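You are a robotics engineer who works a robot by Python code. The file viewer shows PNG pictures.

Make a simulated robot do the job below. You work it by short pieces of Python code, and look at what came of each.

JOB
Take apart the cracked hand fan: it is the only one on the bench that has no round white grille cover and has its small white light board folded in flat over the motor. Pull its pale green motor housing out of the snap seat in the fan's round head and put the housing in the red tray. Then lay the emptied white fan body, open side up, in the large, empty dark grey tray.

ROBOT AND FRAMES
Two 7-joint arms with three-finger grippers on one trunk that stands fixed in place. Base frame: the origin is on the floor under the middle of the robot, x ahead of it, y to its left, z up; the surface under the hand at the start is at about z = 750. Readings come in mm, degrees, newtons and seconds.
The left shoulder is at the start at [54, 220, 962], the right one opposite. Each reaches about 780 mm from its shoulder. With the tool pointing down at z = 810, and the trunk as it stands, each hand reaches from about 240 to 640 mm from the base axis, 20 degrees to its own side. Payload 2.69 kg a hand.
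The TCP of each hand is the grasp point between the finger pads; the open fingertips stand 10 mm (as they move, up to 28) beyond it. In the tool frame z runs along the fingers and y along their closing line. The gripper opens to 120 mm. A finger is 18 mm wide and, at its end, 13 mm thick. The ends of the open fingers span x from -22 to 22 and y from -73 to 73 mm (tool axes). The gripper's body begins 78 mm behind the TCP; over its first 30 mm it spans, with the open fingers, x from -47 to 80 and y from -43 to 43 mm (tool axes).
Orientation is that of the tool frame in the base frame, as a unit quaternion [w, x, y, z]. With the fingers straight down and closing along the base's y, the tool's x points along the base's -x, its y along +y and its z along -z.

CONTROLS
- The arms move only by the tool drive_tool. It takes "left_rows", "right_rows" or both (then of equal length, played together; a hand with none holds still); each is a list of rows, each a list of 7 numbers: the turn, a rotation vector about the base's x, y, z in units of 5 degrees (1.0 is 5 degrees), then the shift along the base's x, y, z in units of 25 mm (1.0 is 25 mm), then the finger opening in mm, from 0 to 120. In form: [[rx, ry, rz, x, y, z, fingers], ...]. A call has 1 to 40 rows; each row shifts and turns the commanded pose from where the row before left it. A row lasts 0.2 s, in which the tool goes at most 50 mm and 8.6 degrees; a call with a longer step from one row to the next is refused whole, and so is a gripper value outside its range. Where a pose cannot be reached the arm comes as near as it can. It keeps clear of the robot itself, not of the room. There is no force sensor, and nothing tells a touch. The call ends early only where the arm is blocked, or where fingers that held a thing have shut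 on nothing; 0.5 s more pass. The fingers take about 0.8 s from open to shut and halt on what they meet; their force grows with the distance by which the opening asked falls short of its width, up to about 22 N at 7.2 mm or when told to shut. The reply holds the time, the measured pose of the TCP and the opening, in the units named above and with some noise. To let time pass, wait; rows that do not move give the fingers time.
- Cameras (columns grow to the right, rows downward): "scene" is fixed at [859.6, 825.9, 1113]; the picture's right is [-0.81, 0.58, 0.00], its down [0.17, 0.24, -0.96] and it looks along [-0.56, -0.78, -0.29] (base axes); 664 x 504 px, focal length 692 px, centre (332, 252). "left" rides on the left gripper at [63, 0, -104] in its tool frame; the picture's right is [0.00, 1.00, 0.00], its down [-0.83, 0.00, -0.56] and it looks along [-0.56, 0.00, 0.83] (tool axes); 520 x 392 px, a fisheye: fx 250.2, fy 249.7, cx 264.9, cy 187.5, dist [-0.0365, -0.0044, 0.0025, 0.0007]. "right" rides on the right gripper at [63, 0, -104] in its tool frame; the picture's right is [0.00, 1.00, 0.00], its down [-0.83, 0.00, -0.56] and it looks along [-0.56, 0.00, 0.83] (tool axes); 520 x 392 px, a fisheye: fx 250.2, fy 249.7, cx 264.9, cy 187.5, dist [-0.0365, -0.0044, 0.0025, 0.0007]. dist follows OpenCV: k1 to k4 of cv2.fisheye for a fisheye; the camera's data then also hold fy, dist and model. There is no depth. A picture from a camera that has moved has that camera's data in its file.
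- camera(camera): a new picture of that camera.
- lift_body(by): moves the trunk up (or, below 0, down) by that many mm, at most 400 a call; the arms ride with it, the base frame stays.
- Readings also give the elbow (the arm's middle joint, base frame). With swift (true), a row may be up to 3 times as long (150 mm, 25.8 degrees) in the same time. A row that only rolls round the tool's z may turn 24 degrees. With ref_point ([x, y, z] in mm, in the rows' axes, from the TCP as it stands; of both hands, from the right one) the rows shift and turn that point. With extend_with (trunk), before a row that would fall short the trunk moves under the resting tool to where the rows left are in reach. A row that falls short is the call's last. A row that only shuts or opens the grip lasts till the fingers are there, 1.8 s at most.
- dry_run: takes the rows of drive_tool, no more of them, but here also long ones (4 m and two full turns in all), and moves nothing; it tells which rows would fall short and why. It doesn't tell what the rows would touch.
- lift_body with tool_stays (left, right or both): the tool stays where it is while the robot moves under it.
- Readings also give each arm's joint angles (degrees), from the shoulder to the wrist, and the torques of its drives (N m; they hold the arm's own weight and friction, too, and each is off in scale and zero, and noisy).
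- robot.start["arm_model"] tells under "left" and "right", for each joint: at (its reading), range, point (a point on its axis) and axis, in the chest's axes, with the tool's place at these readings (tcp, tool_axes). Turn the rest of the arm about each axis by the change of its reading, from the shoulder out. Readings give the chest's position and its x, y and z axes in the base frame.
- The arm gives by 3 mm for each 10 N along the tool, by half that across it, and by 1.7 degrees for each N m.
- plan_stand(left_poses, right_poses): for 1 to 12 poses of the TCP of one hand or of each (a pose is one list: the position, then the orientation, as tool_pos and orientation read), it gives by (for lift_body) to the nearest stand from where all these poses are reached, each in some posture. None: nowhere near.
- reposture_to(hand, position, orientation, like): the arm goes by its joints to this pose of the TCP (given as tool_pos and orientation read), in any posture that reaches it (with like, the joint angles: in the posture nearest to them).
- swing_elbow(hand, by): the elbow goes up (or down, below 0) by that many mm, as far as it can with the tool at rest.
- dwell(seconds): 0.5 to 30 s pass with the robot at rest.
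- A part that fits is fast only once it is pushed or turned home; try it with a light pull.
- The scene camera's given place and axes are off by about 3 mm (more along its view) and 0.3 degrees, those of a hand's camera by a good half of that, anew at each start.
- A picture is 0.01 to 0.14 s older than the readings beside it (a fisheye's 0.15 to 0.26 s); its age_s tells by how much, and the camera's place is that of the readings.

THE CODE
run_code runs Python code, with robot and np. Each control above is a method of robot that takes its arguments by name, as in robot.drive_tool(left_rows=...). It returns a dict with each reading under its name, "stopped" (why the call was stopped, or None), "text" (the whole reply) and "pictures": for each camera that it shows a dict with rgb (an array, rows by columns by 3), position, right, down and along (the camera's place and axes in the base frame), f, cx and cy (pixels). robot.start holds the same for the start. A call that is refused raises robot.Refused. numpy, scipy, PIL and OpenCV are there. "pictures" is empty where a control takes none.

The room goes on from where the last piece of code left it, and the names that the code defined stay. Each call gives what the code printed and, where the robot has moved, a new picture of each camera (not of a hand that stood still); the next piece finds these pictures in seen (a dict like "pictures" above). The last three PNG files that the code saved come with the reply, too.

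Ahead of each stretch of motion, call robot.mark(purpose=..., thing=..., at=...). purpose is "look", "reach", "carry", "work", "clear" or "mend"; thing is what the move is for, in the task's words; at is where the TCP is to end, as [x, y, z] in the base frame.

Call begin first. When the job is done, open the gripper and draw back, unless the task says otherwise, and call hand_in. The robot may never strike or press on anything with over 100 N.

Request:
begin()

```text
The code runs in /workdir/runs/start0.
time_s: 0.0
left_tool_pos: [364.8, 294.0, 1013.4]
left_orientation: [0.0, -0.001, 1.0, 0.0]
left_width: 120.2
left_joint angles: [169.5, 54.7, 75.0, 95.3, 123.1, 114.7, -136.0]
left_joint torques: [8.1, -6.36, 5.14, -2.27, -0.11, -0.05, 0.02]
left_elbow: [176.1, 442.1, 1108.8]
right_tool_pos: [405.1, -0.4, 1008.9]
right_orientation: [0.0, 0.0, 1.0, 0.0]
right_width: 120.4
right_joint angles: [158.0, 6.5, 84.8, 69.1, 128.1, 103.4, -114.5]
right_joint torques: [11.68, 3.11, 4.52, -3.08, 0.12, -0.02, -0.06]
right_elbow: [278.6, -225.2, 1151.8]
trunk travel left (down, up): [-334.0, 104.0]
chest position: [36.0, -0.1, 971.2]
chest axes: [[0.8864, 0.0, -0.4628], [0.0, 1.0, 0.0], [0.4628, 0.0, 0.8864]]
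at 0 s; pictures: scene, right, left
```

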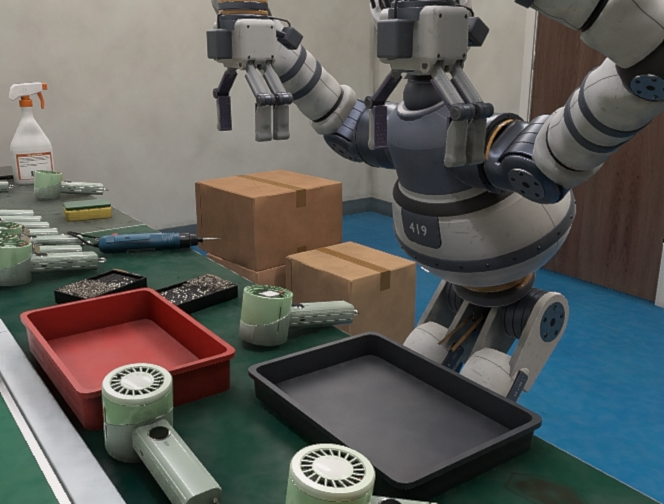

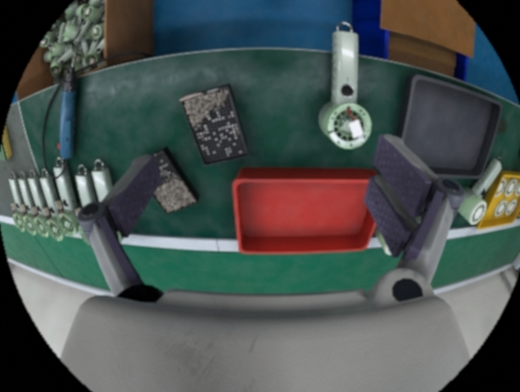

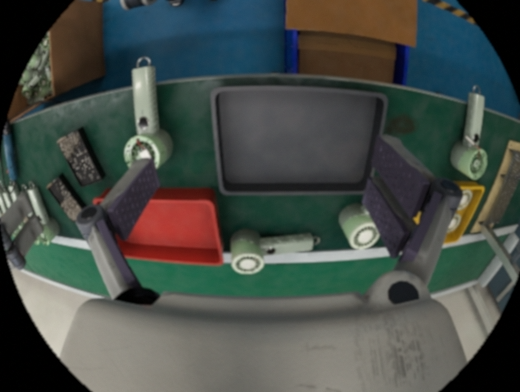

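```python
import numpy as np, cv2
from PIL import Image
S=robot.start
print(S.keys())
P=S['pictures']
for k,p in P.items():
    print(k,{a:(b if a!='rgb' else b.shape) for a,b in p.items()})
def crop(p,x0,y0,x1,y1,s,name):
    im=Image.fromarray(p['rgb'][y0:y1,x0:x1]).resize(((x1-x0)*s,(y1-y0)*s),Image.BICUBIC); im.save(name)
crop(P['scene'],220,260,380,370,6,'a.png')
crop(P['right'],295,10,395,160,6,'b.png')
crop(P['left'],105,50,195,190,6,'c.png')
print(S['arm_model'])
```

```text
dict_keys(['stopped', 'text', 'time_s', 'left_tool_pos', 'left_orientation', 'left_width', 'left_joint angles', 'left_joint torques', 'left_elbow', 'right_tool_pos', 'right_orientation', 'right_width', 'right_joint angles', 'right_joint torques', 'right_elbow', 'trunk travel left (down, up)', 'chest position', 'chest axes', 'pictures', 'arm_model'])
scene {'position': array([ 859.6,  825.9, 1113. ]), 'right': array([-0.8145,  0.5802,  0.    ]), 'down': array([ 0.1675,  0.2351, -0.9574]), 'along': array([-0.5555, -0.7798, -0.2886]), 'f': 692.4, 'cx': 332.0, 'cy': 252.0, 'age_s': 0.086, 'rgb': (504, 664, 3)}
right {'position': array([ 343.9,   -1.4, 1113.4]), 'right': array([-0.0022,  1.    ,  0.0012]), 'down': array([0.8313, 0.0012, 0.5558]), 'along': array([ 0.5558,  0.0021, -0.8313]), 'f': 250.2, 'cx': 264.9, 'cy': 187.5, 'fy': 249.7, 'dist': array([-0.0365, -0.0044,  0.0025,  0.0007]), 'model': 'fisheye', 'age_s': 0.205, 'rgb': (392, 520, 3)}
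left {'position': array([ 302.4,  295.7, 1119.2]), 'right': array([4.1e-03, 1.0e+00, 3.0e-04]), 'down': array([ 0.8316, -0.0036,  0.5554]), 'along': array([ 0.5554, -0.002 , -0.8316]), 'f': 250.2, 'cx': 264.9, 'cy': 187.5, 'fy': 249.7, 'dist': array([-0.0365, -0.0044,  0.0025,  0.0007]), 'model': 'fisheye', 'age_s': 0.172, 'rgb': (392, 520, 3)}
{'left': {'at': [169.54, 54.69, 75.02, 95.29, 123.07, 114.69, -135.98], 'range': [[-66.0, 170.0], [-23.0, 147.0], [-147.0, 147.0], [2.0, 144.0], [-164.0, 164.0], [-115.0, 115.0], [-172.0, 172.0]], 'point': [[20.0, 154.2, 0.0], [20.0, 220.2, 0.0], [29.2, 291.5, 49.7], [61.8, 442.1, 186.1], [99.0, 409.3, 261.9], [169.5, 293.9, 384.9], [195.0, 293.9, 336.1]], 'axis': [[0.0, -1.0, 0.0], [-0.9834, 0.0, 0.1815], [-0.1049, -0.8161, -0.5684], [0.9117, 0.1494, -0.3828], [-0.3859, 0.6312, -0.6728], [0.6158, 0.7193, 0.3216], [-0.4629, 0.0, 0.8864]], 'slides': [False, False, False, False, False, False, False], 'tcp': [271.6, 293.9, 189.5], 'tool_axes': [[-0.8864, -0.0003, -0.4629], [-0.0003, 1.0, -0.0001], [0.4629, 0.0, -0.8864]]}, 'right': {'at': [158.01, 6.49, 84.79, 69.14, 128.13, 103.45, -114.53], 'range': [[-66.0, 170.0], [-23.0, 147.0], [-147.0, 147.0], [2.0, 144.0], [-164.0, 164.0], [-115.0, 115.0], [-172.0, 172.0]], 'point': [[20.0, -154.2, 0.0], [20.0, -220.2, 0.0], [52.5, -230.1, 80.5], [131.9, -225.1, 270.3], [162.0, -162.0, 327.8], [207.8, -0.4, 399.8], [233.3, -0.3, 351.1]], 'axis': [[0.0, -1.0, 0.0], [0.9273, 0.0, -0.3744], [0.372, -0.113, 0.9213], [-0.9196, 0.0903, 0.3824], [0.2506, 0.8844, 0.3938], [-0.8058, 0.416, -0.4215], [0.4636, 0.0003, -0.8861]], 'slides': [False, False, False, False, False, False, False], 'tcp': [310.0, -0.3, 204.5], 'tool_axes': [[-0.8861, 0.0008, -0.4636], [0.0006, 1.0, 0.0006], [0.4636, 0.0003, -0.8861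]]}}
at 0 s; pictures: a.png, b.png, c.png
```

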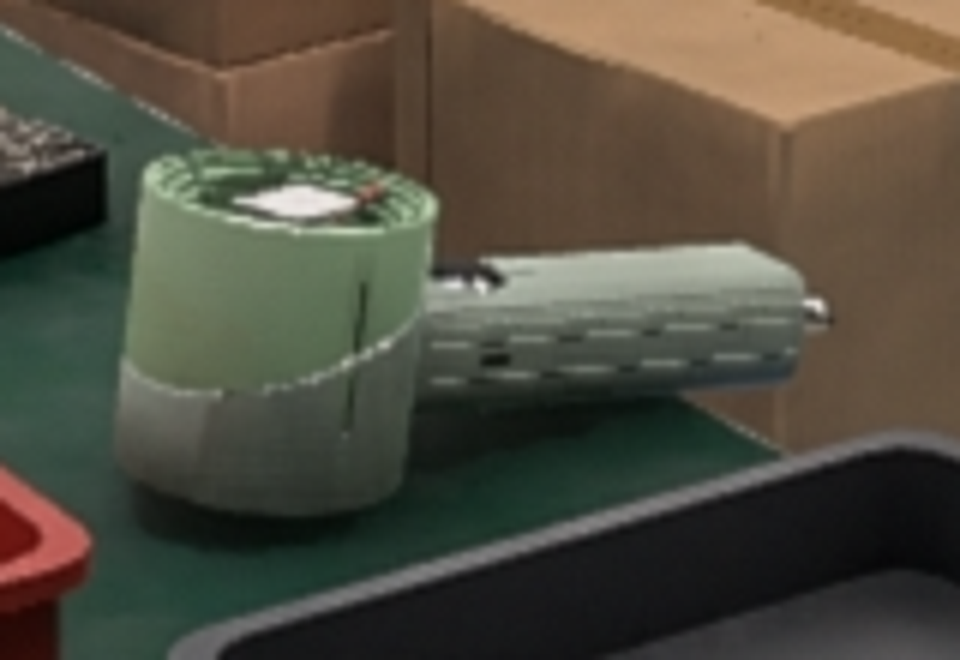

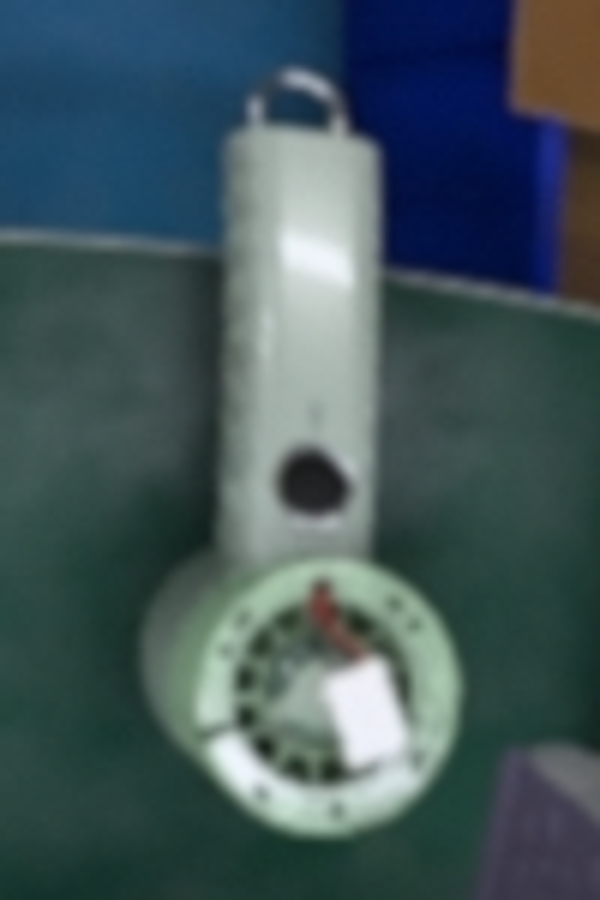

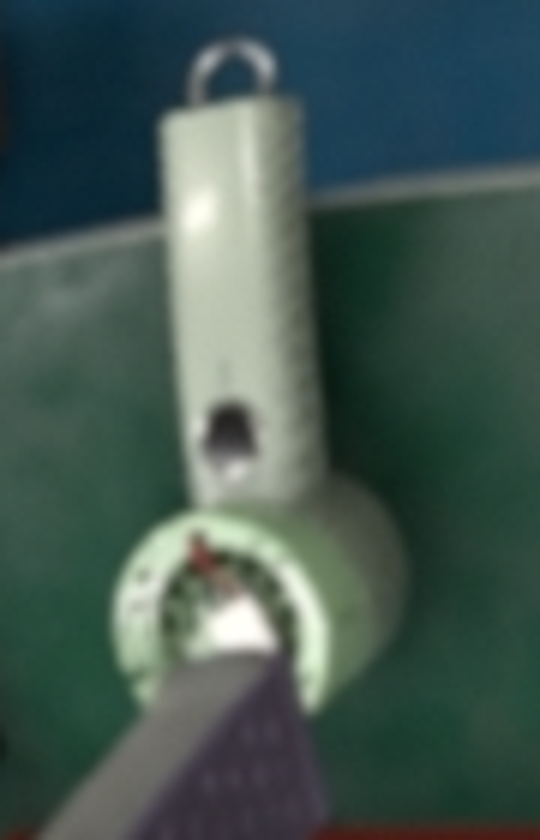

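```python
from scipy.spatial.transform import Rotation as Rot
from scipy.optimize import least_squares
def ray(p,u,v):
    if p.get('model')=='fisheye':
        K=np.array([[p['f'],0,p['cx']],[0,p['fy'],p['cy']],[0,0,1]])
        xd=np.array([(u-p['cx'])/p['f'],(v-p['cy'])/p['fy']]); td=np.linalg.norm(xd); k=p['dist']; t=td
        for i in range(20):
            t=td/(1+k[0]*t**2+k[1]*t**4+k[2]*t**6+k[3]*t**8)
        d=np.r_[xd/max(td,1e-9)*np.sin(t),np.cos(t)]
    else:
        d=np.array([(u-p['cx'])/p['f'],(v-p['cy'])/p['f'],1])
    w=d[0]*np.array(p['right'])+d[1]*np.array(p['down'])+d[2]*np.array(p['along'])
    return np.array(p['position'],float),w/np.linalg.norm(w)
def proj(p,X):
    X=np.atleast_2d(np.array(X,float))-p['position']
    c=np.stack([X@p['right'],X@p['down'],X@p['along']],1)
    if p.get('model')=='fisheye':
        r=np.hypot(c[:,0],c[:,1]); t=np.arctan2(r,c[:,2]); k=p['dist']
        td=t*(1+k[0]*t**2+k[1]*t**4+k[2]*t**6+k[3]*t**8)
        return np.stack([p['cx']+p['f']*td*c[:,0]/np.maximum(r,1e-9),p['cy']+p['fy']*td*c[:,1]/np.maximum(r,1e-9)],1)
    return np.stack([p['cx']+p['f']*c[:,0]/c[:,2],p['cy']+p['f']*c[:,1]/c[:,2]],1)
def onz(p,u,v,z):
    o,d=ray(p,u,v); return o+d*(z-o[2])/d[2]
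def tri(*obs):
    A=np.zeros((3,3));b=np.zeros(3);rs=[]
    for p,u,v in obs:
        o,d=ray(p,u,v);M=np.eye(3)-np.outer(d,d);A+=M;b+=M@o;rs.append((o,M))
    X=np.linalg.solve(A,b)
    return X.round(1),[round(float(np.linalg.norm(M@(X-o))),1) for o,M in rs]
sc,R0,L0=P['scene'],P['right'],P['left']
def a(u,v): return (sc,220+u/6-.5,260+v/6-.5)
def b(u,v): return (R0,295+u/6-.5,10+v/6-.5)
def c(u,v): return (L0,105+u/6-.5,50+v/6-.5)
print('top centre',tri(a(290,190),b(328,697),c(222,622)))
print('button',tri(a(462,274),b(314,483),c(231,437)))
print('wire',tri(a(374,190),b(320,598),c(199,548)))
print('ring',tri(a(828,312),b(297,76),c(232,47)))
print('handle end top',tri(a(745,245),b(305,130),c(228,100)))
print('board',tri(a(298,202),b(368,713)))
crop(P['scene'],0,270,280,450,4,'a.png')
crop(P['scene'],230,310,560,504,4,'b.png')
crop(P['left'],90,70,410,290,4,'c.png')
```

```text
top centre (array([446.9, 110. , 812.2]), [2.1, 0.2, 2.0])
button (array([405.1, 110. , 785. ]), [1.3, 1.6, 0.5])
wire (array([426.1, 107. , 807.9]), [0.5, 0.7, 0.5])
ring (array([305.2, 109.8, 753.5]), [0.5, 1.1, 0.7])
handle end top (array([321.4, 108.4, 769.6]), [6.7, 2.4, 6.3])
board (array([450.6, 118.9, 814.1]), [1.4, 1.4])
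at 0 s; pictures: a.png, b.png, c.png
```

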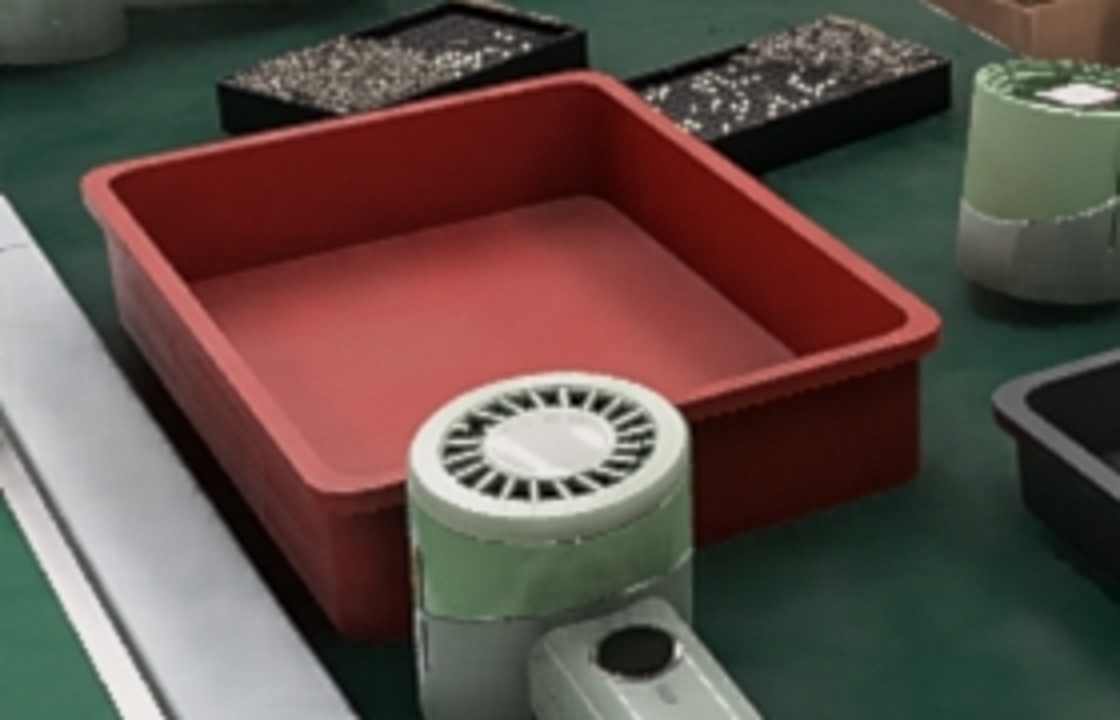

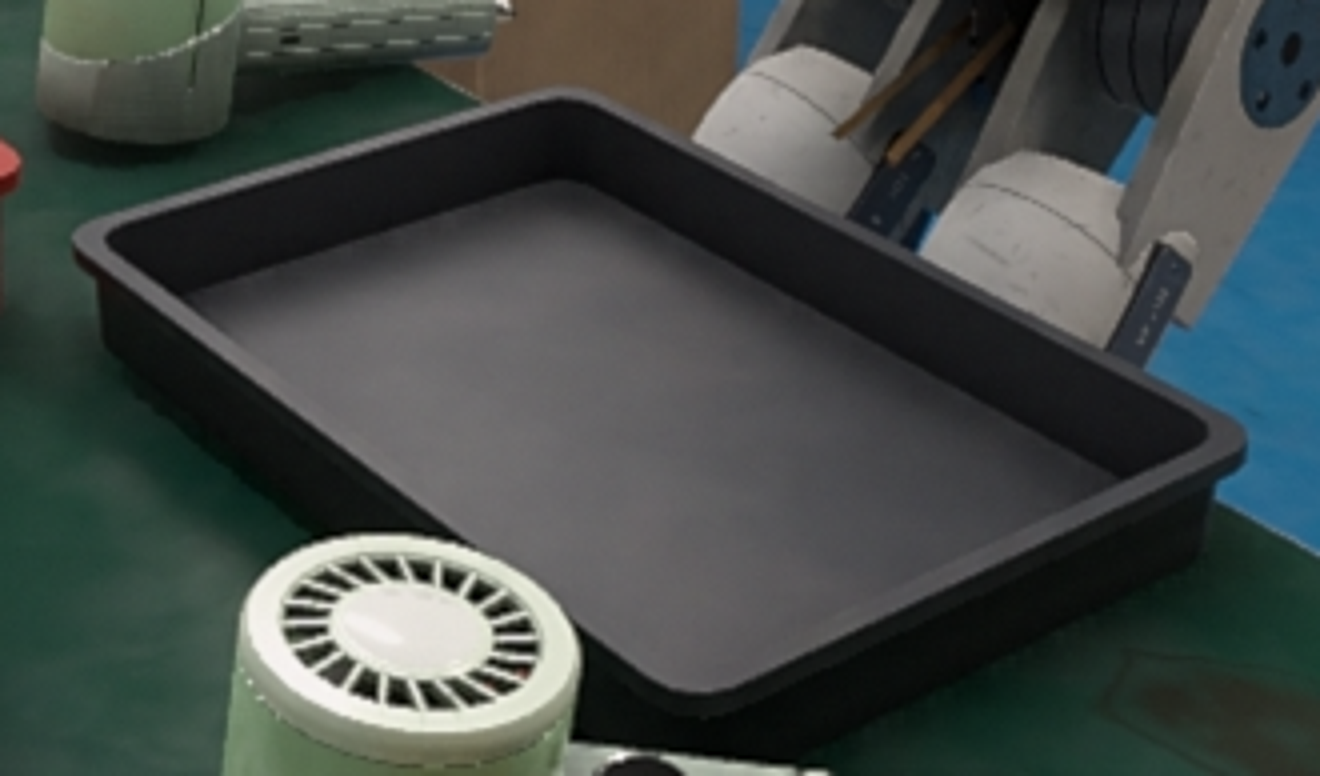

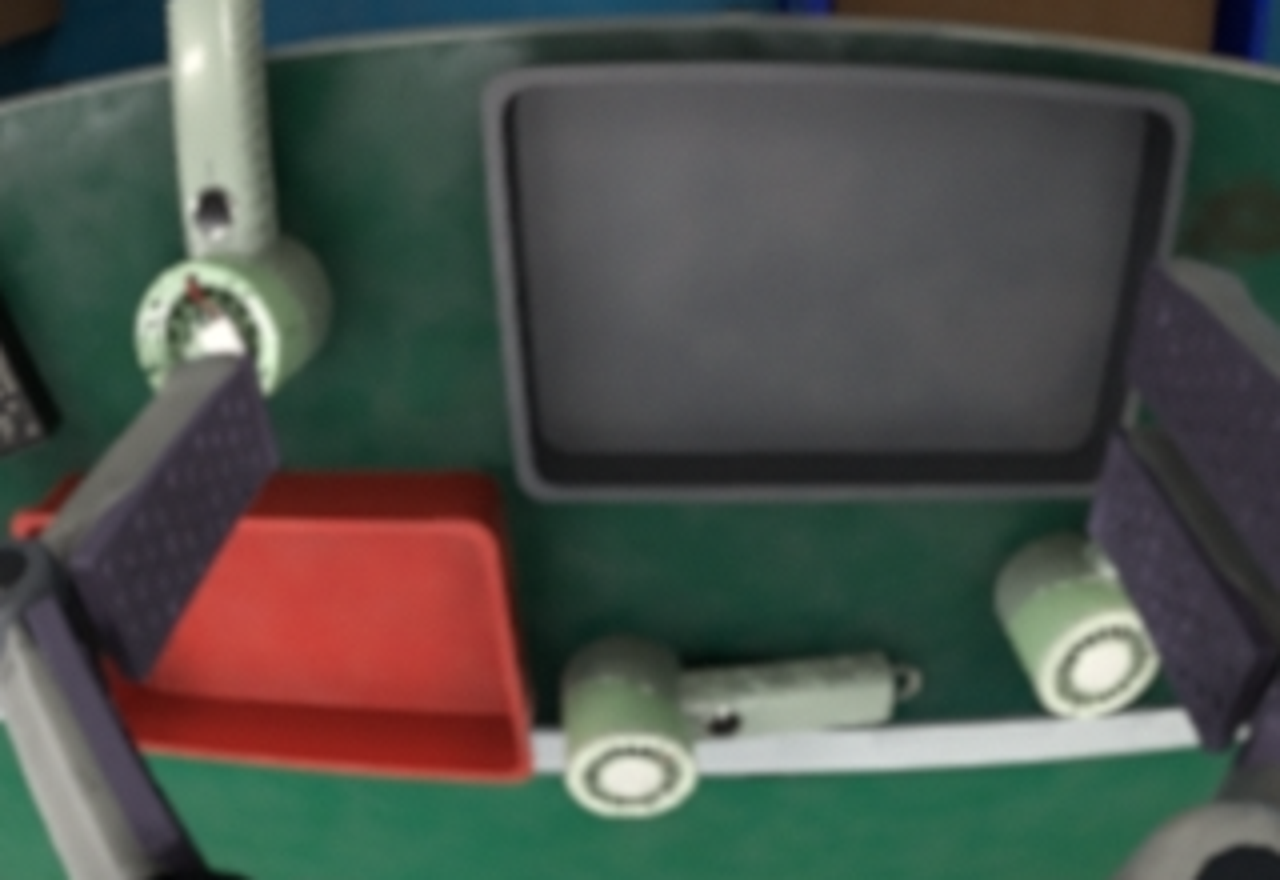

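```python
def avg(cam,n=6):
    ps=[robot.camera(camera=cam)['pictures'][cam] for i in range(n)]
    p=dict(ps[-1]); p['rgb']=np.mean([q['rgb'].astype(float) for q in ps],0).round().astype(np.uint8)
    for k in ['position','right','down','along']: p[k]=np.mean([q[k] for q in ps],0)
    return p
sc,R0,L0=avg('scene'),avg('right'),avg('left')
def cropg(p,x0,y0,x1,y1,s,name,pts=None,gamma=1.0,grid=10,lines=None):
    im=cv2.resize(p['rgb'][y0:y1,x0:x1],None,fx=s,fy=s,interpolation=cv2.INTER_CUBIC)
    im=(255*(im/255.)**gamma).astype(np.uint8).copy()
    f=lambda u,v:(int(round((u-x0+.5)*s)),int(round((v-y0+.5)*s)))
    if grid:
        for u in range((x0//grid+1)*grid,x1,grid):
            cv2.line(im,(f(u,0)[0],0),(f(u,0)[0],8),(255,255,0),1); cv2.putText(im,str(u),(f(u,0)[0]-12,20),0,.4,(255,255,0),1)
        for v in range((y0//grid+1)*grid,y1,grid):
            cv2.line(im,(0,f(0,v)[1]),(8,f(0,v)[1]),(255,255,0),1); cv2.putText(im,str(v),(10,f(0,v)[1]+4),0,.4,(255,255,0),1)
    if pts is not None:
        for u,v in proj(p,pts): cv2.circle(im,f(u,v),1,(255,0,255),-1)
    Image.fromarray(im).save(name)
cropg(sc,230,275,370,355,9,'a.png',gamma=.75)
cropg(R0,305,15,385,155,8,'b.png',gamma=.8)
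cropg(L0,115,52,185,180,8,'c.png',gamma=.8)
print(R0['position'],L0['position'])
# bench edge
for u,v in [(295+100/6,10+238/6),(295+500/6,10+293/6)]: print(onz(R0,u,v,750))
for u,v in [(105+50/6,50+243/6),(105+450/6,50+177/6)]: print(onz(L0,u,v,750))
print(onz(sc,220+730/6,260+420/6,750))
print('red rim',tri((sc,935/4,270+322/4),(L0,90+490/4,70+525/4)),tri((sc,320/4,270+492/4),(L0,90+528/4,70+778/4)),tri((sc,590/4,270+70/4),(R0,233,179)),tri((sc,84/4,270+178/4),(R0,238,252)))
print('grey rim',tri((sc,230+565/4,310+88/4),(L0,90+490/4,70+78/4)),tri((sc,230+75/4,310+238/4),(L0,90+525/4,70+495/4)),tri((sc,230+1245/4,310+435/4),(L0,90+1187/4,70+100/4)))
print('grey floor',onz(sc,230+565/4,310+180/4,752),onz(L0,90+550/4,70+448/4,752),onz(L0,90+1090/4,70+448/4,752))
```

```text
[ 343.9   -1.4 1113.4] [ 302.4  295.7 1119.2]
[352.34231122  65.00385526 750.        ]
[353.00594055 169.89140304 750.        ]
[351.52248194  40.98314037 750.        ]
[351.61210616 167.2180799  750.        ]
[357.83826836 143.56592205 750.        ]
red rim (array([547.7, 207.3, 794.6]), [1.5, 1.5]) (array([711.7, 204.9, 794.9]), [0.3, 0.3]) (array([545.1, -49.9, 791.4]), [1.4, 1.4]) (array([709.8, -52.2, 790.6]), [0.8, 0.8])
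grey rim (array([368.4, 221.5, 776.6]), [1.8, 1.8]) (array([541.1, 222.3, 778.1]), [1.6, 1.6]) (array([366.8, 474.3, 778.7]), [2.6, 2.6])
grey floor [376.54128745 229.61944024 752.        ] [535.73691489 229.27351215 752.        ] [536.1957523  474.82926787 752.        ]
at 0 s; pictures: a.png, b.png, c.png
```

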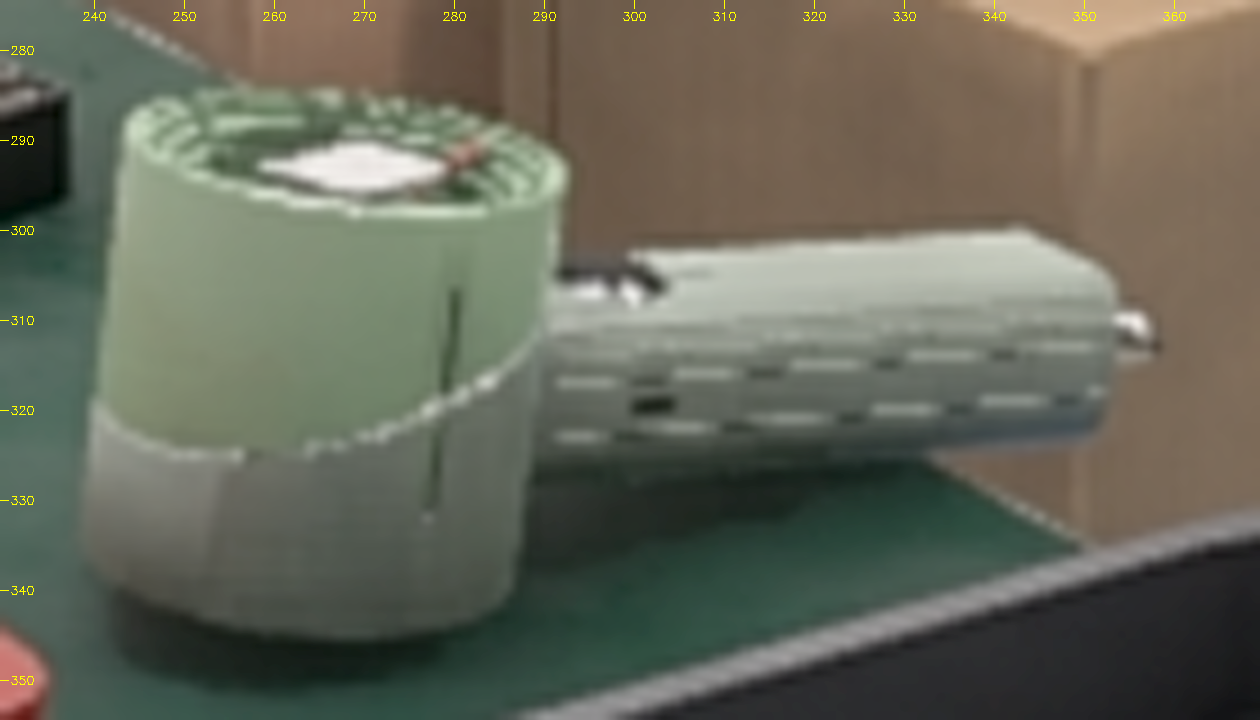

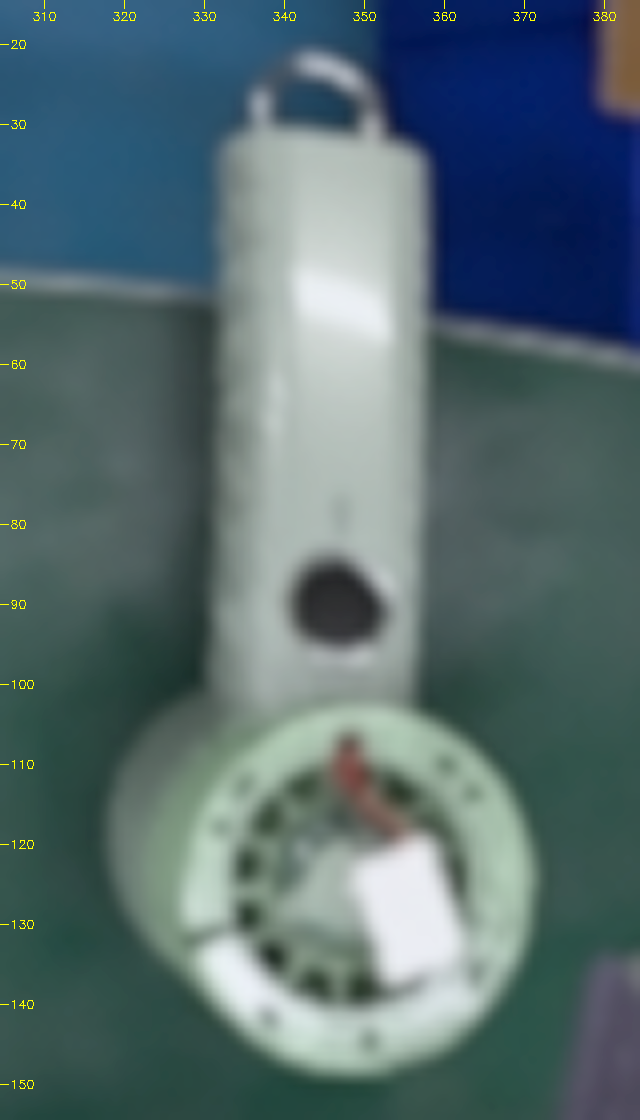

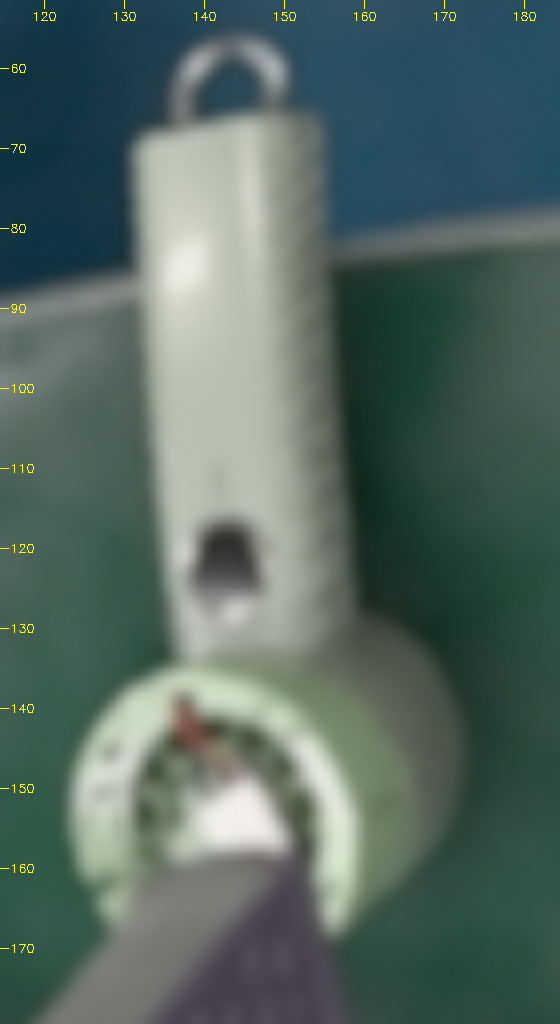

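```python
def A(u,v): return (230+u/9-.5,275+v/9-.5)
def B(u,v): return (305+u/8-.5,15+v/8-.5)
def C(u,v): return (115+u/8-.5,52+v/8-.5)
top={'s':[A(124,130),A(160,98),A(250,88),A(400,100),A(520,135),A(568,178),A(500,215),A(380,213),A(240,192)],
     'r':[B(350,703),B(480,752),B(538,880),B(490,1015),B(360,1078),B(230,1010),B(182,890),B(230,762)],
     'l':[C(210,665),C(110,712),C(68,810),C(100,925),C(358,850),C(320,735)]}
bot={'s':[A(82,565),A(150,607),A(250,630),A(350,638),A(450,630),A(505,605)],
     'r':[B(107,830),B(140,740),B(190,697)],'l':[C(465,740),C(430,650),C(370,610)]}
cams={'s':sc,'r':R0,'l':L0}
th=np.linspace(0,2*np.pi,720)
def frame(tilt,yaw,roll=0): return Rot.from_euler('ZYX',[yaw,-tilt,roll],degrees=True).as_matrix()
def circ(c,F,r,dz=0,th=th): return c+np.outer(np.cos(th),F[:,0])*r+np.outer(np.sin(th),F[:,1])*r+F[:,2]*dz
def res(x):
    c=x[:3];F=frame(x[3],0);r=x[4];h=x[5];out=[]
    off={'s':x[6:8],'r':x[8:10],'l':x[10:12]}
    for D,dz,rr in((top,0,r),(bot,-h,r-.5)):
        for k,ps in D.items():
            q=proj(cams[k],circ(c,F,rr,dz))+off[k]
            for p in ps: out.append(cv2.pointPolygonTest(q.astype(np.float32),p,True)/.4)
    return np.r_[out,x[6:8]/3,x[8:]/1.3]
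o=least_squares(res,[447,110,812,8,29,58,0,0,0,0,0,0],diff_step=None,x_scale=1,jac='3-point',method='trf') if False else None
def nj(f,x,e=.05): 
    return np.stack([(f(x+e*d)-f(x-e*d))/(2*e) for d in np.eye(len(x))],1)
o=least_squares(res,np.array([447,110,812,8,29,58,0,0,0,0,0,0.]),jac=lambda x:nj(res,x))
print(o.x.round(2),np.abs(o.fun).mean())
x=o.x; F=frame(x[3],0); ctop=x[:3]
print('lowest',circ(ctop,F,x[4],-x[5])[:,2].min())
def loc(X): return (F.T@(np.array(X)-ctop)).round(1)
print('button',loc([405.1,110,785]),'ring',loc([305.2,109.8,753.5]))
# seam
for p in [A(95,405),A(200,455),A(310,447),A(430,408),A(490,380),A(535,340)]:
    o_,d=ray(sc,p[0]-x[6],p[1]-x[7]); ol=F.T@(o_-ctop); dl=F.T@d
    aa=dl[:2]@dl[:2];bb=2*ol[:2]@dl[:2];cc=ol[:2]@ol[:2]-x[4]**2
    t=(-bb-np.sqrt(max(0,bb*bb-4*aa*cc)))/2/aa; print('seam',(ol+t*dl).round(1))
# handle: superellipse section, fit silhouettes
sil={'s':[A(650,248),A(1000,229),A(560,478),A(850,460),A(1070,440)],'r':[B(217,170),B(206,660),B(431,180),B(420,660)],'l':[C(133,170),C(168,630),C(323,140),C(357,590)]}
from scipy.spatial import ConvexHull
def hp(y):
    Fh=frame(y[0],y[1]);t=np.linspace(0,2*np.pi,60);n=2/3.5
    sy=np.sign(np.cos(t))*np.abs(np.cos(t))**n*y[2]/2; sz=np.sign(np.sin(t))*np.abs(np.sin(t))**n*y[3]/2+y[4]
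    return Fh,sy,sz
def res2(y):
    Fh,sy,sz=hp(y);out=[];off={'s':x[6:8],'r':x[8:10],'l':x[10:12]}
    for k,ps in sil.items():
        for p in ps:
            o_,d=ray(cams[k],*(np.array(p)-off[k])); ol=Fh.T@(o_-ctop); dl=Fh.T@d
            n=np.array([-dl[2],dl[1]]);n/=np.linalg.norm(n)
            s=(sy-ol[1])*n[0]+(sz-ol[2])*n[1]
            out.append(s.min() if s.mean()>0 else -s.max())
    return np.array(out)
o2=least_squares(res2,[8,0,33,30,-38]);print(o2.x.round(1),o2.fun.round(1))
```

```text
[ 4.463e+02  1.113e+02  8.155e+02  9.920e+00  3.167e+01  6.108e+01
 -2.160e+00  1.370e+00 -4.000e-01 -1.300e-01 -7.000e-02  6.600e-01] 0.5139581548042419
lowest 749.8759281479369
button [-45.8  -1.3 -22.9] ring [-149.7   -1.5  -36.8]
seam [ 30.7  -7.9 -38.1]
seam [ 27.4  15.9 -37.8]
seam [ 16.9  26.8 -33.7]
seam [  1.5  31.6 -27.5]
seam [ -8.5  30.5 -24.4]
seam [-18.2  25.9 -20.6]
[  9.7   0.3  36.8  28.2 -34.4] [ 0.2  0.  -0.6  0.3  0.1 -0.3  0.7  0.1 -0.6 -0.2  0.1 -0.4  0.6]
at 0 s; pictures: none, as the robot has not moved
```

```python
cropg(sc,190,0,320,150,7,'a.png',gamma=.7)
cropg(sc,355,0,505,180,6,'b.png',gamma=.7)
cropg(R0,0,60,520,392,2,'c.png',gamma=.7,grid=20)
```

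```text
at 0 s; pictures: a.png, b.png, c.png
```

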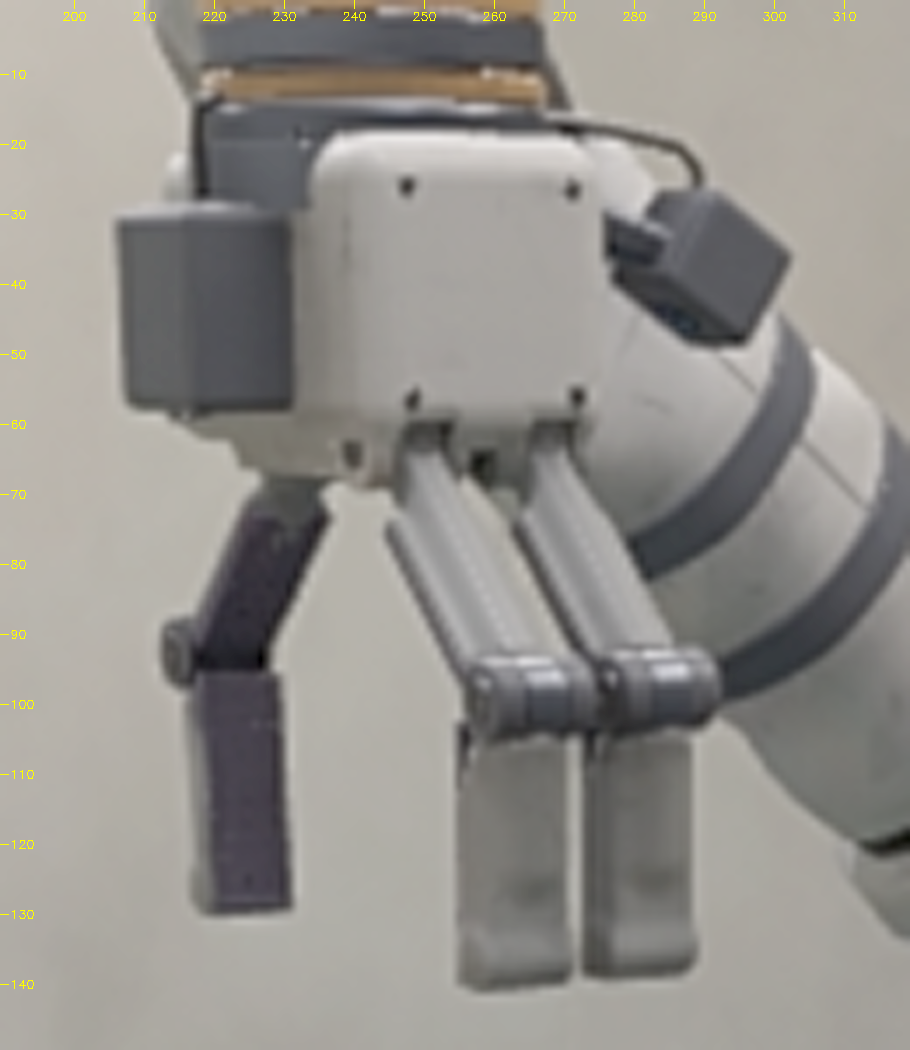

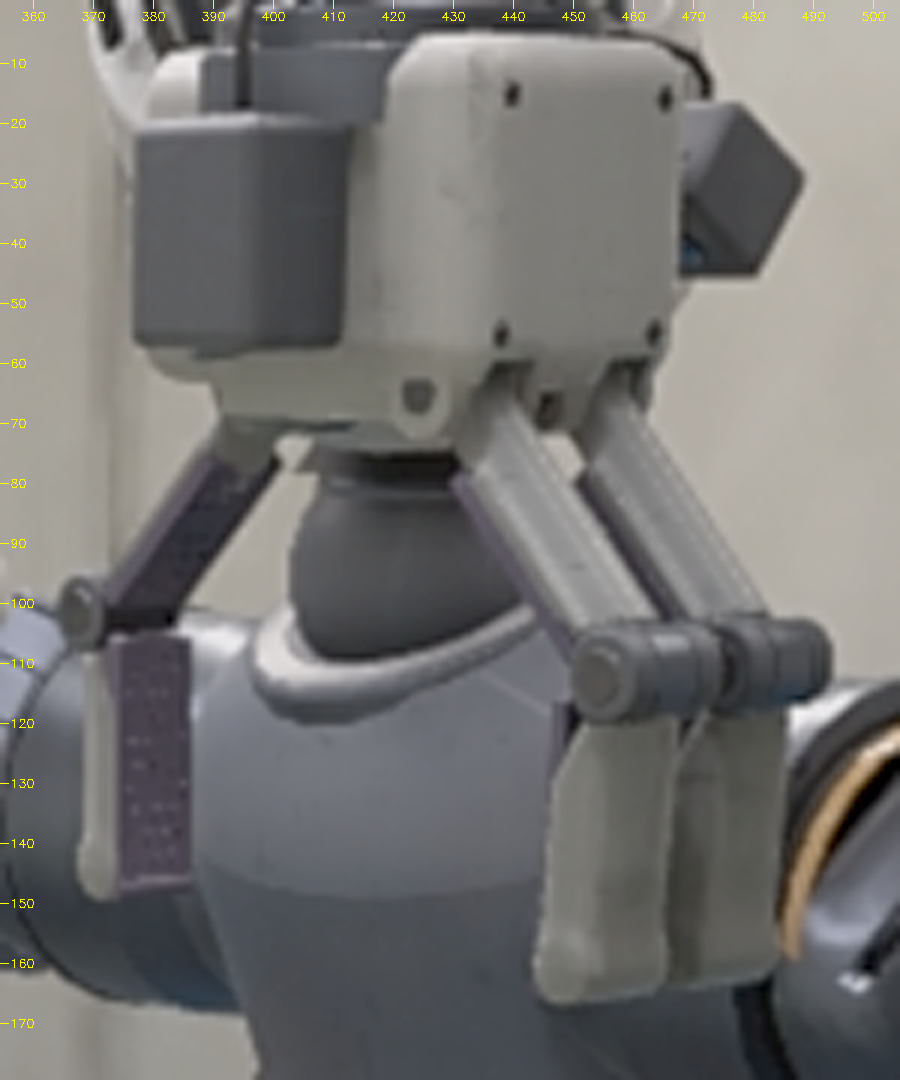

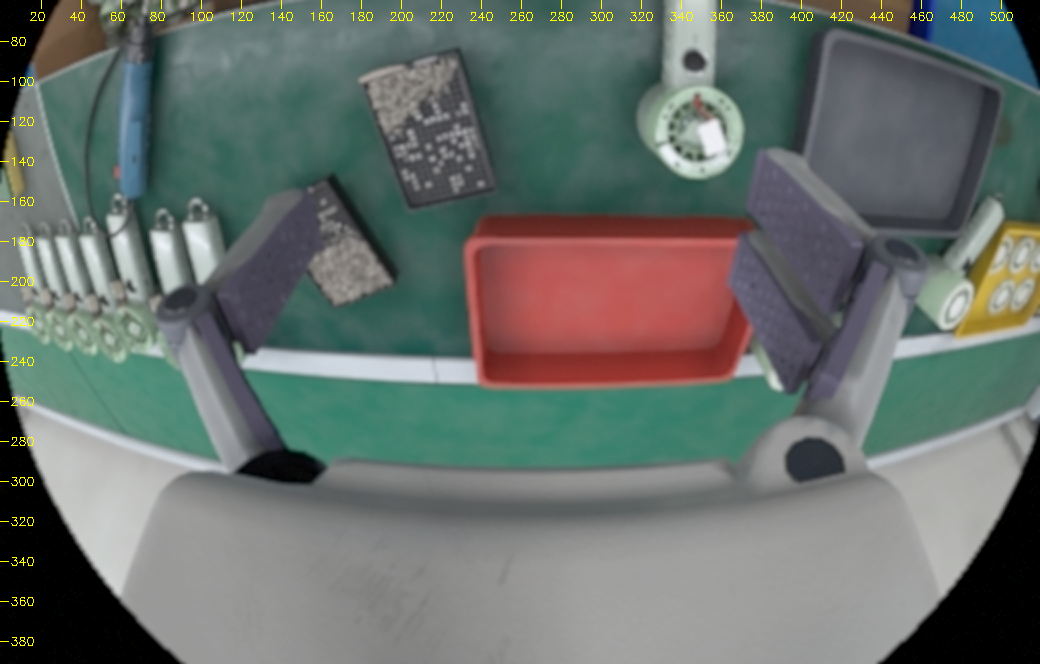

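```python
np.set_printoptions(suppress=True,precision=2)
def q2R(q): return Rot.from_quat([q[1],q[2],q[3],q[0]]).as_matrix()
def R2q(R):
    q=Rot.from_matrix(R).as_quat(); return [float(q[3]),float(q[0]),float(q[1]),float(q[2])]
def toolhit(p,uv,pos,R,ax,val):
    o_,d=ray(p,*uv); ol=R.T@(o_-pos); dl=R.T@d; return (ol+dl*(val-ol[ax])/dl[ax]).round(1)
pl,Rl=np.array(S['left_tool_pos']),q2R(S['left_orientation']); pr,Rr=np.array(S['right_tool_pos']),q2R(S['right_orientation'])
bb=lambda u,v:(355+u/6-.5,v/6-.5); aa=lambda u,v:(190+u/7-.5,v/7-.5); cc=lambda u,v:(u/2-.5,60+v/2-.5)
print('L knuckle dbl',toolhit(sc,bb(598,675),pl,Rl,0,-24),'single',toolhit(sc,bb(78,612),pl,Rl,0,-11),'pivot',toolhit(sc,bb(418,397),pl,Rl,0,-30))
print('L single pad',[toolhit(sc,bb(*u),pl,Rl,1,-60) for u in [(120,640),(190,640),(120,888),(190,882)]])
print('R single pad',[toolhit(sc,aa(*u),pr,Rr,1,-60) for u in [(203,672),(278,672),(212,912),(292,907)]])
print('L side plate',[toolhit(sc,bb(*u),pl,Rl,1,43) for u in [(480,50),(680,50),(480,350),(665,350)]])
print('L box',[toolhit(sc,bb(*u),pl,Rl,0,-47) for u in [(135,125),(250,118),(135,342),(250,348)]])
print('R cam',[toolhit(sc,aa(*u),pr,Rr,1,12) for u in [(720,190),(790,255),(745,342),(675,285)]])
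print('R wrist',[toolhit(sc,aa(*u),pr,Rr,1,0) for u in [(200,40),(545,40)]])
print('handcam knuckle',toolhit(R0,cc(180,300),pr,Rr,0,11),toolhit(R0,cc(900,252),pr,Rr,0,24),'pivot',toolhit(R0,cc(815,460),pr,Rr,0,30))
print('handcam pad',[toolhit(R0,cc(*u),pr,Rr,1,-60) for u in [(305,192),(325,240),(255,350),(218,303)]],[toolhit(R0,cc(*u),pr,Rr,1,60) for u in [(762,152),(748,210),(740,235),(730,280),(835,310)]])
```

```text
L knuckle dbl [-24.   66.1 -38.6] single [-11.  -79.6 -38.2] pivot [-30.   29.7 -79.3]
L single pad [array([-16.9, -60. , -34.8]), array([ -0.5, -60. , -33.9]), array([-15.8, -60. ,   9.8]), array([  0.8, -60. ,  10.1])]
R single pad [array([-15.3, -60. , -35.1]), array([  1.1, -60. , -34.5]), array([-15.8, -60. ,  11.7]), array([  2. , -60. ,  11.9])]
L side plate [array([ -32.3,   43. , -130.4]), array([  10.7,   43. , -131.6]), array([-29.7,  43. , -86.7]), array([ 10.9,  43. , -86.2])]
L box [array([ -47. ,  -21.3, -121. ]), array([ -47. ,    7.3, -121.3]), array([-47. , -20.3, -87.1]), array([-47. ,   8.7, -86.6])]
R cam [array([  61.2,   12. , -125.2]), array([  76.8,   12. , -113.5]), array([ 66.3,  12. , -97.6]), array([  50.9,   12. , -108. ])]
R wrist [array([ -39.9,    0. , -149.5]), array([  30.9,    0. , -151.5])]
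handcam knuckle [ 11.  -68.3 -44.8] [ 24.   63.2 -47.5] pivot [ 30.   21.6 -86.9]
handcam pad [array([  8.2, -60. ,   4.9]), array([-10.1, -60. ,  10.3]), array([ -7.7, -60. , -38. ]), array([  9.2, -60. , -42.9])] [array([18.1, 60. ,  9.3]), array([ 0.1, 60. , 10.3]), array([-8.9, 60. , 11.5]), array([-24.4,  60. ,  10.4]), array([  4.9,  60. , -39.7])]
at 0 s; pictures: none, as the robot has not moved
```

```python
from scipy.spatial.transform import Slerp
D0=np.diag([-1.,1,-1])
def Rz(a): return Rot.from_euler('z',a,degrees=True).as_matrix()
def Ry(a): return Rot.from_euler('y',a,degrees=True).as_matrix()
def Rx(a): return Rot.from_euler('x',a,degrees=True).as_matrix()
def ext(w): return 10+np.sqrt(62**2-(w/2-16)**2)-43.9
def row(p0,R0_,p1,R1,w):
    return [*map(float,Rot.from_matrix(R1@R0_.T).as_rotvec(degrees=True)/5),*map(float,(np.array(p1)-p0)/25),float(w)]
def rows_of(poses):
    return [row(a_[0],a_[1],b_[0],b_[1],b_[2]) for a_,b_ in zip(poses[:-1],poses[1:])]
F=frame(9.8,0.2); ctop=np.array([446.3,111.0,815.3])
alpha=24
RL=F@Ry(-alpha)@D0
tipL=ctop+F@np.array([-62,0,-42.]); gL=tipL-RL[:,2]*28
print('L z',RL[:,2],'tip',tipL,'corners',tipL+22*RL[:,0],tipL-22*RL[:,0],loc(tipL-22*RL[:,0]),'tcp',gL)
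RR=F@Rz(-90)@D0; gR=ctop+F[:,2]*(-14+26)
print(RR,gR)
relR=F.T@RL; relp=F.T@(gL-ctop)
for yaw in (-90,-70,-55,60,90):
    F2=frame(6.3,yaw); c2=np.array([456,352,817.])+Rz(yaw)@np.array([55,0,0])
    R2=F2@relR;p2=c2+F2@relp
    ps=[(pl,Rl,120),(gL-RL[:,2]*60,RL,60),(gL,RL,60),(gL+[0,0,70],RL,60),(p2+[0,0,70],R2,60),(p2,R2,60),(p2-R2[:,2]*100,R2,60)]
    r=robot.dry_run(left_rows=rows_of(ps)); print(yaw,p2,r['text'])
R3=Rz(-90)@D0
for p3 in ([615,60,815.],[625,40,815.]):
    p3=np.array(p3)
    ps=[(pr,Rr,120),(gR+F[:,2]*70,RR,85),(gR,RR,85),(gR+F[:,2]*70,RR,85),(p3+[0,0,80],R3,85),(p3,R3,85),(p3+[0,0,100],R3,85)]
    r=robot.dry_run(right_rows=rows_of(ps)); print(r)
```

```text
L z [ 0.56  0.   -0.83] tip [392.35 110.81 763.36] corners [374.07 110.75 751.12] [410.64 110.88 775.6 ] [-41.9  -0.  -33.1] tcp [376.78 110.76 786.63]
[[-0.    0.99  0.17]
 [ 1.    0.    0.  ]
 [-0.    0.17 -0.99]] [444.26 110.99 827.12]
-90 [456.   368.14 792.63] left hand would fall short: row 1, 2, 4, 5, 6 (row 1: joint 4 at its end (1 is at the shoulder); short by 43.0 mm and 6.0 degrees; another posture of the arm reaches the last pose; with extend_with the robot looks for a place from which the rows are in reach)
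-70 [450.48 367.17 792.63] left hand would fall short: row 1, 2, 4, 5, 6 (row 1: joint 4 at its end (1 is at the shoulder); short by 43.0 mm and 6.0 degrees; another posture of the arm reaches the last pose; with extend_with the robot looks for a place from which the rows are in reach)
-55 [446.74 365.22 792.63] left hand would fall short: row 1, 2, 4, 5, 6 (row 1: joint 4 at its end (1 is at the shoulder); short by 43.0 mm and 6.0 degrees; another posture of the arm reaches the last pose; with extend_with the robot looks for a place from which the rows are in reach)
60 [447.93 338.02 792.63] left hand would fall short: row 1, 2 (row 1: joint 4 at its end (1 is at the shoulder); short by 43.0 mm and 6.0 degrees; another posture of the arm reaches the last pose; with extend_with the robot looks for a place from which the rows are in reach)
90 [456.   335.86 792.63] left hand would fall short: row 1, 2 (row 1: joint 4 at its end (1 is at the shoulder); short by 43.0 mm and 6.0 degrees; another posture of the arm reaches the last pose; with extend_with the robot looks for a place from which the rows are in reach)
{'stopped': None, 'text': "right hand would fall short: row 4, 5, 6 (row 4: the arm would meet the robot's body; short by 112.0 mm and 6.0 degrees; no clear posture reaches the last pose from here; with extend_with the robot looks for a place from which the rows are in reach)", 'right hand would fall short': "row 4, 5, 6 (row 4: the arm would meet the robot's body; short by 112.0 mm and 6.0 degrees; no clear posture reaches the last pose from here; with extend_with the robot looks for a place from which the rows are in reach)", 'pictures': {}}
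{'stopped': None, 'text': "right hand would fall short: row 4, 5, 6 (row 4: the arm would meet the robot's body; short by 114.0 mm and 6.0 degrees; no clear posture reaches the last pose from here; with extend_with the robot looks for a place from which the rows are in reach)", 'right hand would fall short': "row 4, 5, 6 (row 4: the arm would meet the robot's body; short by 114.0 mm and 6.0 degrees; no clear posture reaches the last pose from here; with extend_with the robot looks for a place from which the rows are in reach)", 'pictures': {}}
at 0 s; pictures: scene
```

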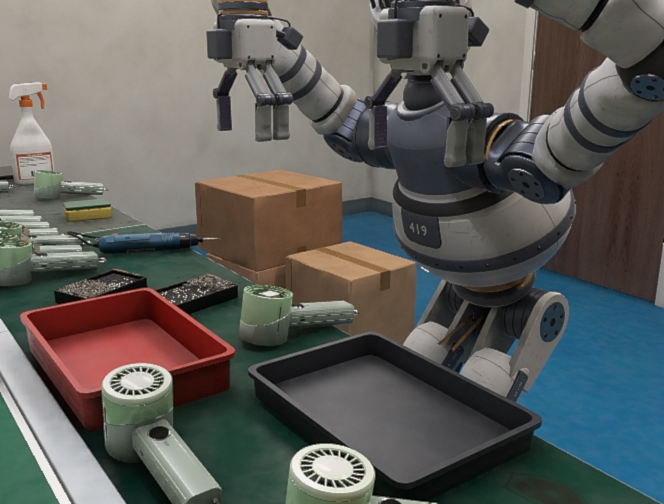

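```python
AM=S['arm_model']
def fk(h,q,st=S,full=False):
    m=AM[h];R=np.eye(3);t=np.zeros(3);pts=[]
    for i in range(7):
        ax=np.array(m['axis'][i]);ax=ax/np.linalg.norm(ax);p=np.array(m['point'][i]);pts.append(R@p+t)
        an=np.radians(q[i]-m['at'][i]);K=np.array([[0,-ax[2],ax[1]],[ax[2],0,-ax[0]],[-ax[1],ax[0],0]])
        Ri=np.eye(3)+np.sin(an)*K+(1-np.cos(an))*K@K
        t=R@(p-Ri@p)+t;R=R@Ri
    Cx=np.array(st['chest axes']).T;cp=np.array(st['chest position'])
    P_=cp+Cx@(R@np.array(m['tcp'])+t);RT=Cx@R@np.array(m['tool_axes']).T
    if full: return P_,RT,np.array([cp+Cx@p for p in pts])
    return P_,RT
for h in('left','right'):
    p_,R_,pts=fk(h,AM[h]['at'],full=True);print(h,p_,R_.round(2).tolist(),pts.round(0).tolist())
def ik(h,p,R,q0,st=S,w=.02):
    rg=np.array(AM[h]['range']);q0=np.clip(q0,rg[:,0]+.01,rg[:,1]-.01)
    def f(q):
        P_,RT=fk(h,q,st);return np.r_[P_-p,3*Rot.from_matrix(RT@R.T).as_rotvec(degrees=True),w*(q-q0)]
    o=least_squares(f,q0,bounds=(rg[:,0],rg[:,1]),max_nfev=60)
    return o.x,np.linalg.norm(o.fun[:3]),np.linalg.norm(o.fun[3:6])/3
def track(h,ps,q,st=S):
    for p,R,_ in ps:
        q,e,ea=ik(h,p,R,q,st);pts=fk(h,q,st,True)[2];print(h,np.round(p),q.round(0),round(e,1),round(ea,1),'elb',pts[3].round(0),'wr',pts[5].round(0))
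    return q
track('left',[(gL-RL[:,2]*60,RL,60),(gL+[0,0,50],RL,60),(gL,RL,60)],np.array(AM['left']['at']))
track('right',[(gR+F[:,2]*70,RR,85),(gR,RR,85),(np.array([600,20,880.]),R3,0),(np.array([600,20,815.]),R3,0)],np.array(AM['right']['at']))
for p3 in ([595,0,815],[605,20,815],[625,60,815]):
    print(robot.plan_stand(right_poses=[[*p3,*R2q(R3)],[p3[0],p3[1],p3[2]+60,*R2q(R3)]])['text'])
```

```text
left [ 364.45  293.8  1013.48] [[-1.0, -0.0, 0.0], [-0.0, 1.0, 0.0], [-0.0, 0.0, -1.0]] [[54.0, 154.0, 962.0], [54.0, 220.0, 962.0], [85.0, 291.0, 1002.0], [177.0, 442.0, 1108.0], [245.0, 409.0, 1158.0], [364.0, 294.0, 1234.0], [364.0, 294.0, 1179.0]]
right [ 405.43   -0.4  1009.  ] [[-1.0, 0.0, 0.0], [0.0, 1.0, 0.0], [-0.0, 0.0, -1.0]] [[54.0, -154.0, 962.0], [54.0, -220.0, 962.0], [120.0, -230.0, 1018.0], [278.0, -225.0, 1150.0], [331.0, -162.0, 1187.0], [405.0, -0.0, 1229.0], [405.0, -0.0, 1174.0]]
left [343. 111. 836.] [145.  34.  83. 144.  81.  89. -70.] 7.6 3.2 elb [ 284.  361. 1075.] wr [ 236.  100. 1027.]
left [377. 111. 837.] [143.  38.  81. 142.  75.  87. -74.] 0.0 0.0 elb [ 279.  376. 1064.] wr [ 254.  110. 1020.]
left [377. 111. 787.] [136.  36.  74. 144.  63.  86. -69.] 0.0 0.0 elb [ 294.  370. 1035.] wr [254. 110. 970.]
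right [432. 111. 896.] [160. -14.  64.  67. 134.  76. -23.] 0.0 0.0 elb [ 268. -126. 1138.] wr [ 395.  111. 1113.]
right [444. 111. 827.] [153. -15.  59.  70. 130.  67. -20.] 0.0 0.0 elb [ 285. -121. 1111.] wr [ 407.  111. 1044.]
right [600.  20. 880.] [136. -19.  54.  12. 134.  91. -62.] 19.1 8.1 elb [ 314. -106. 1031.] wr [ 555.   -0. 1094.]
right [600.  20. 815.] [129. -19.  50.  12. 134.  87. -62.] 14.6 6.2 elb [ 319. -103.  999.] wr [ 565.    4. 1032.]
by: None
by: None
by: None
at 0 s; pictures: scene
```

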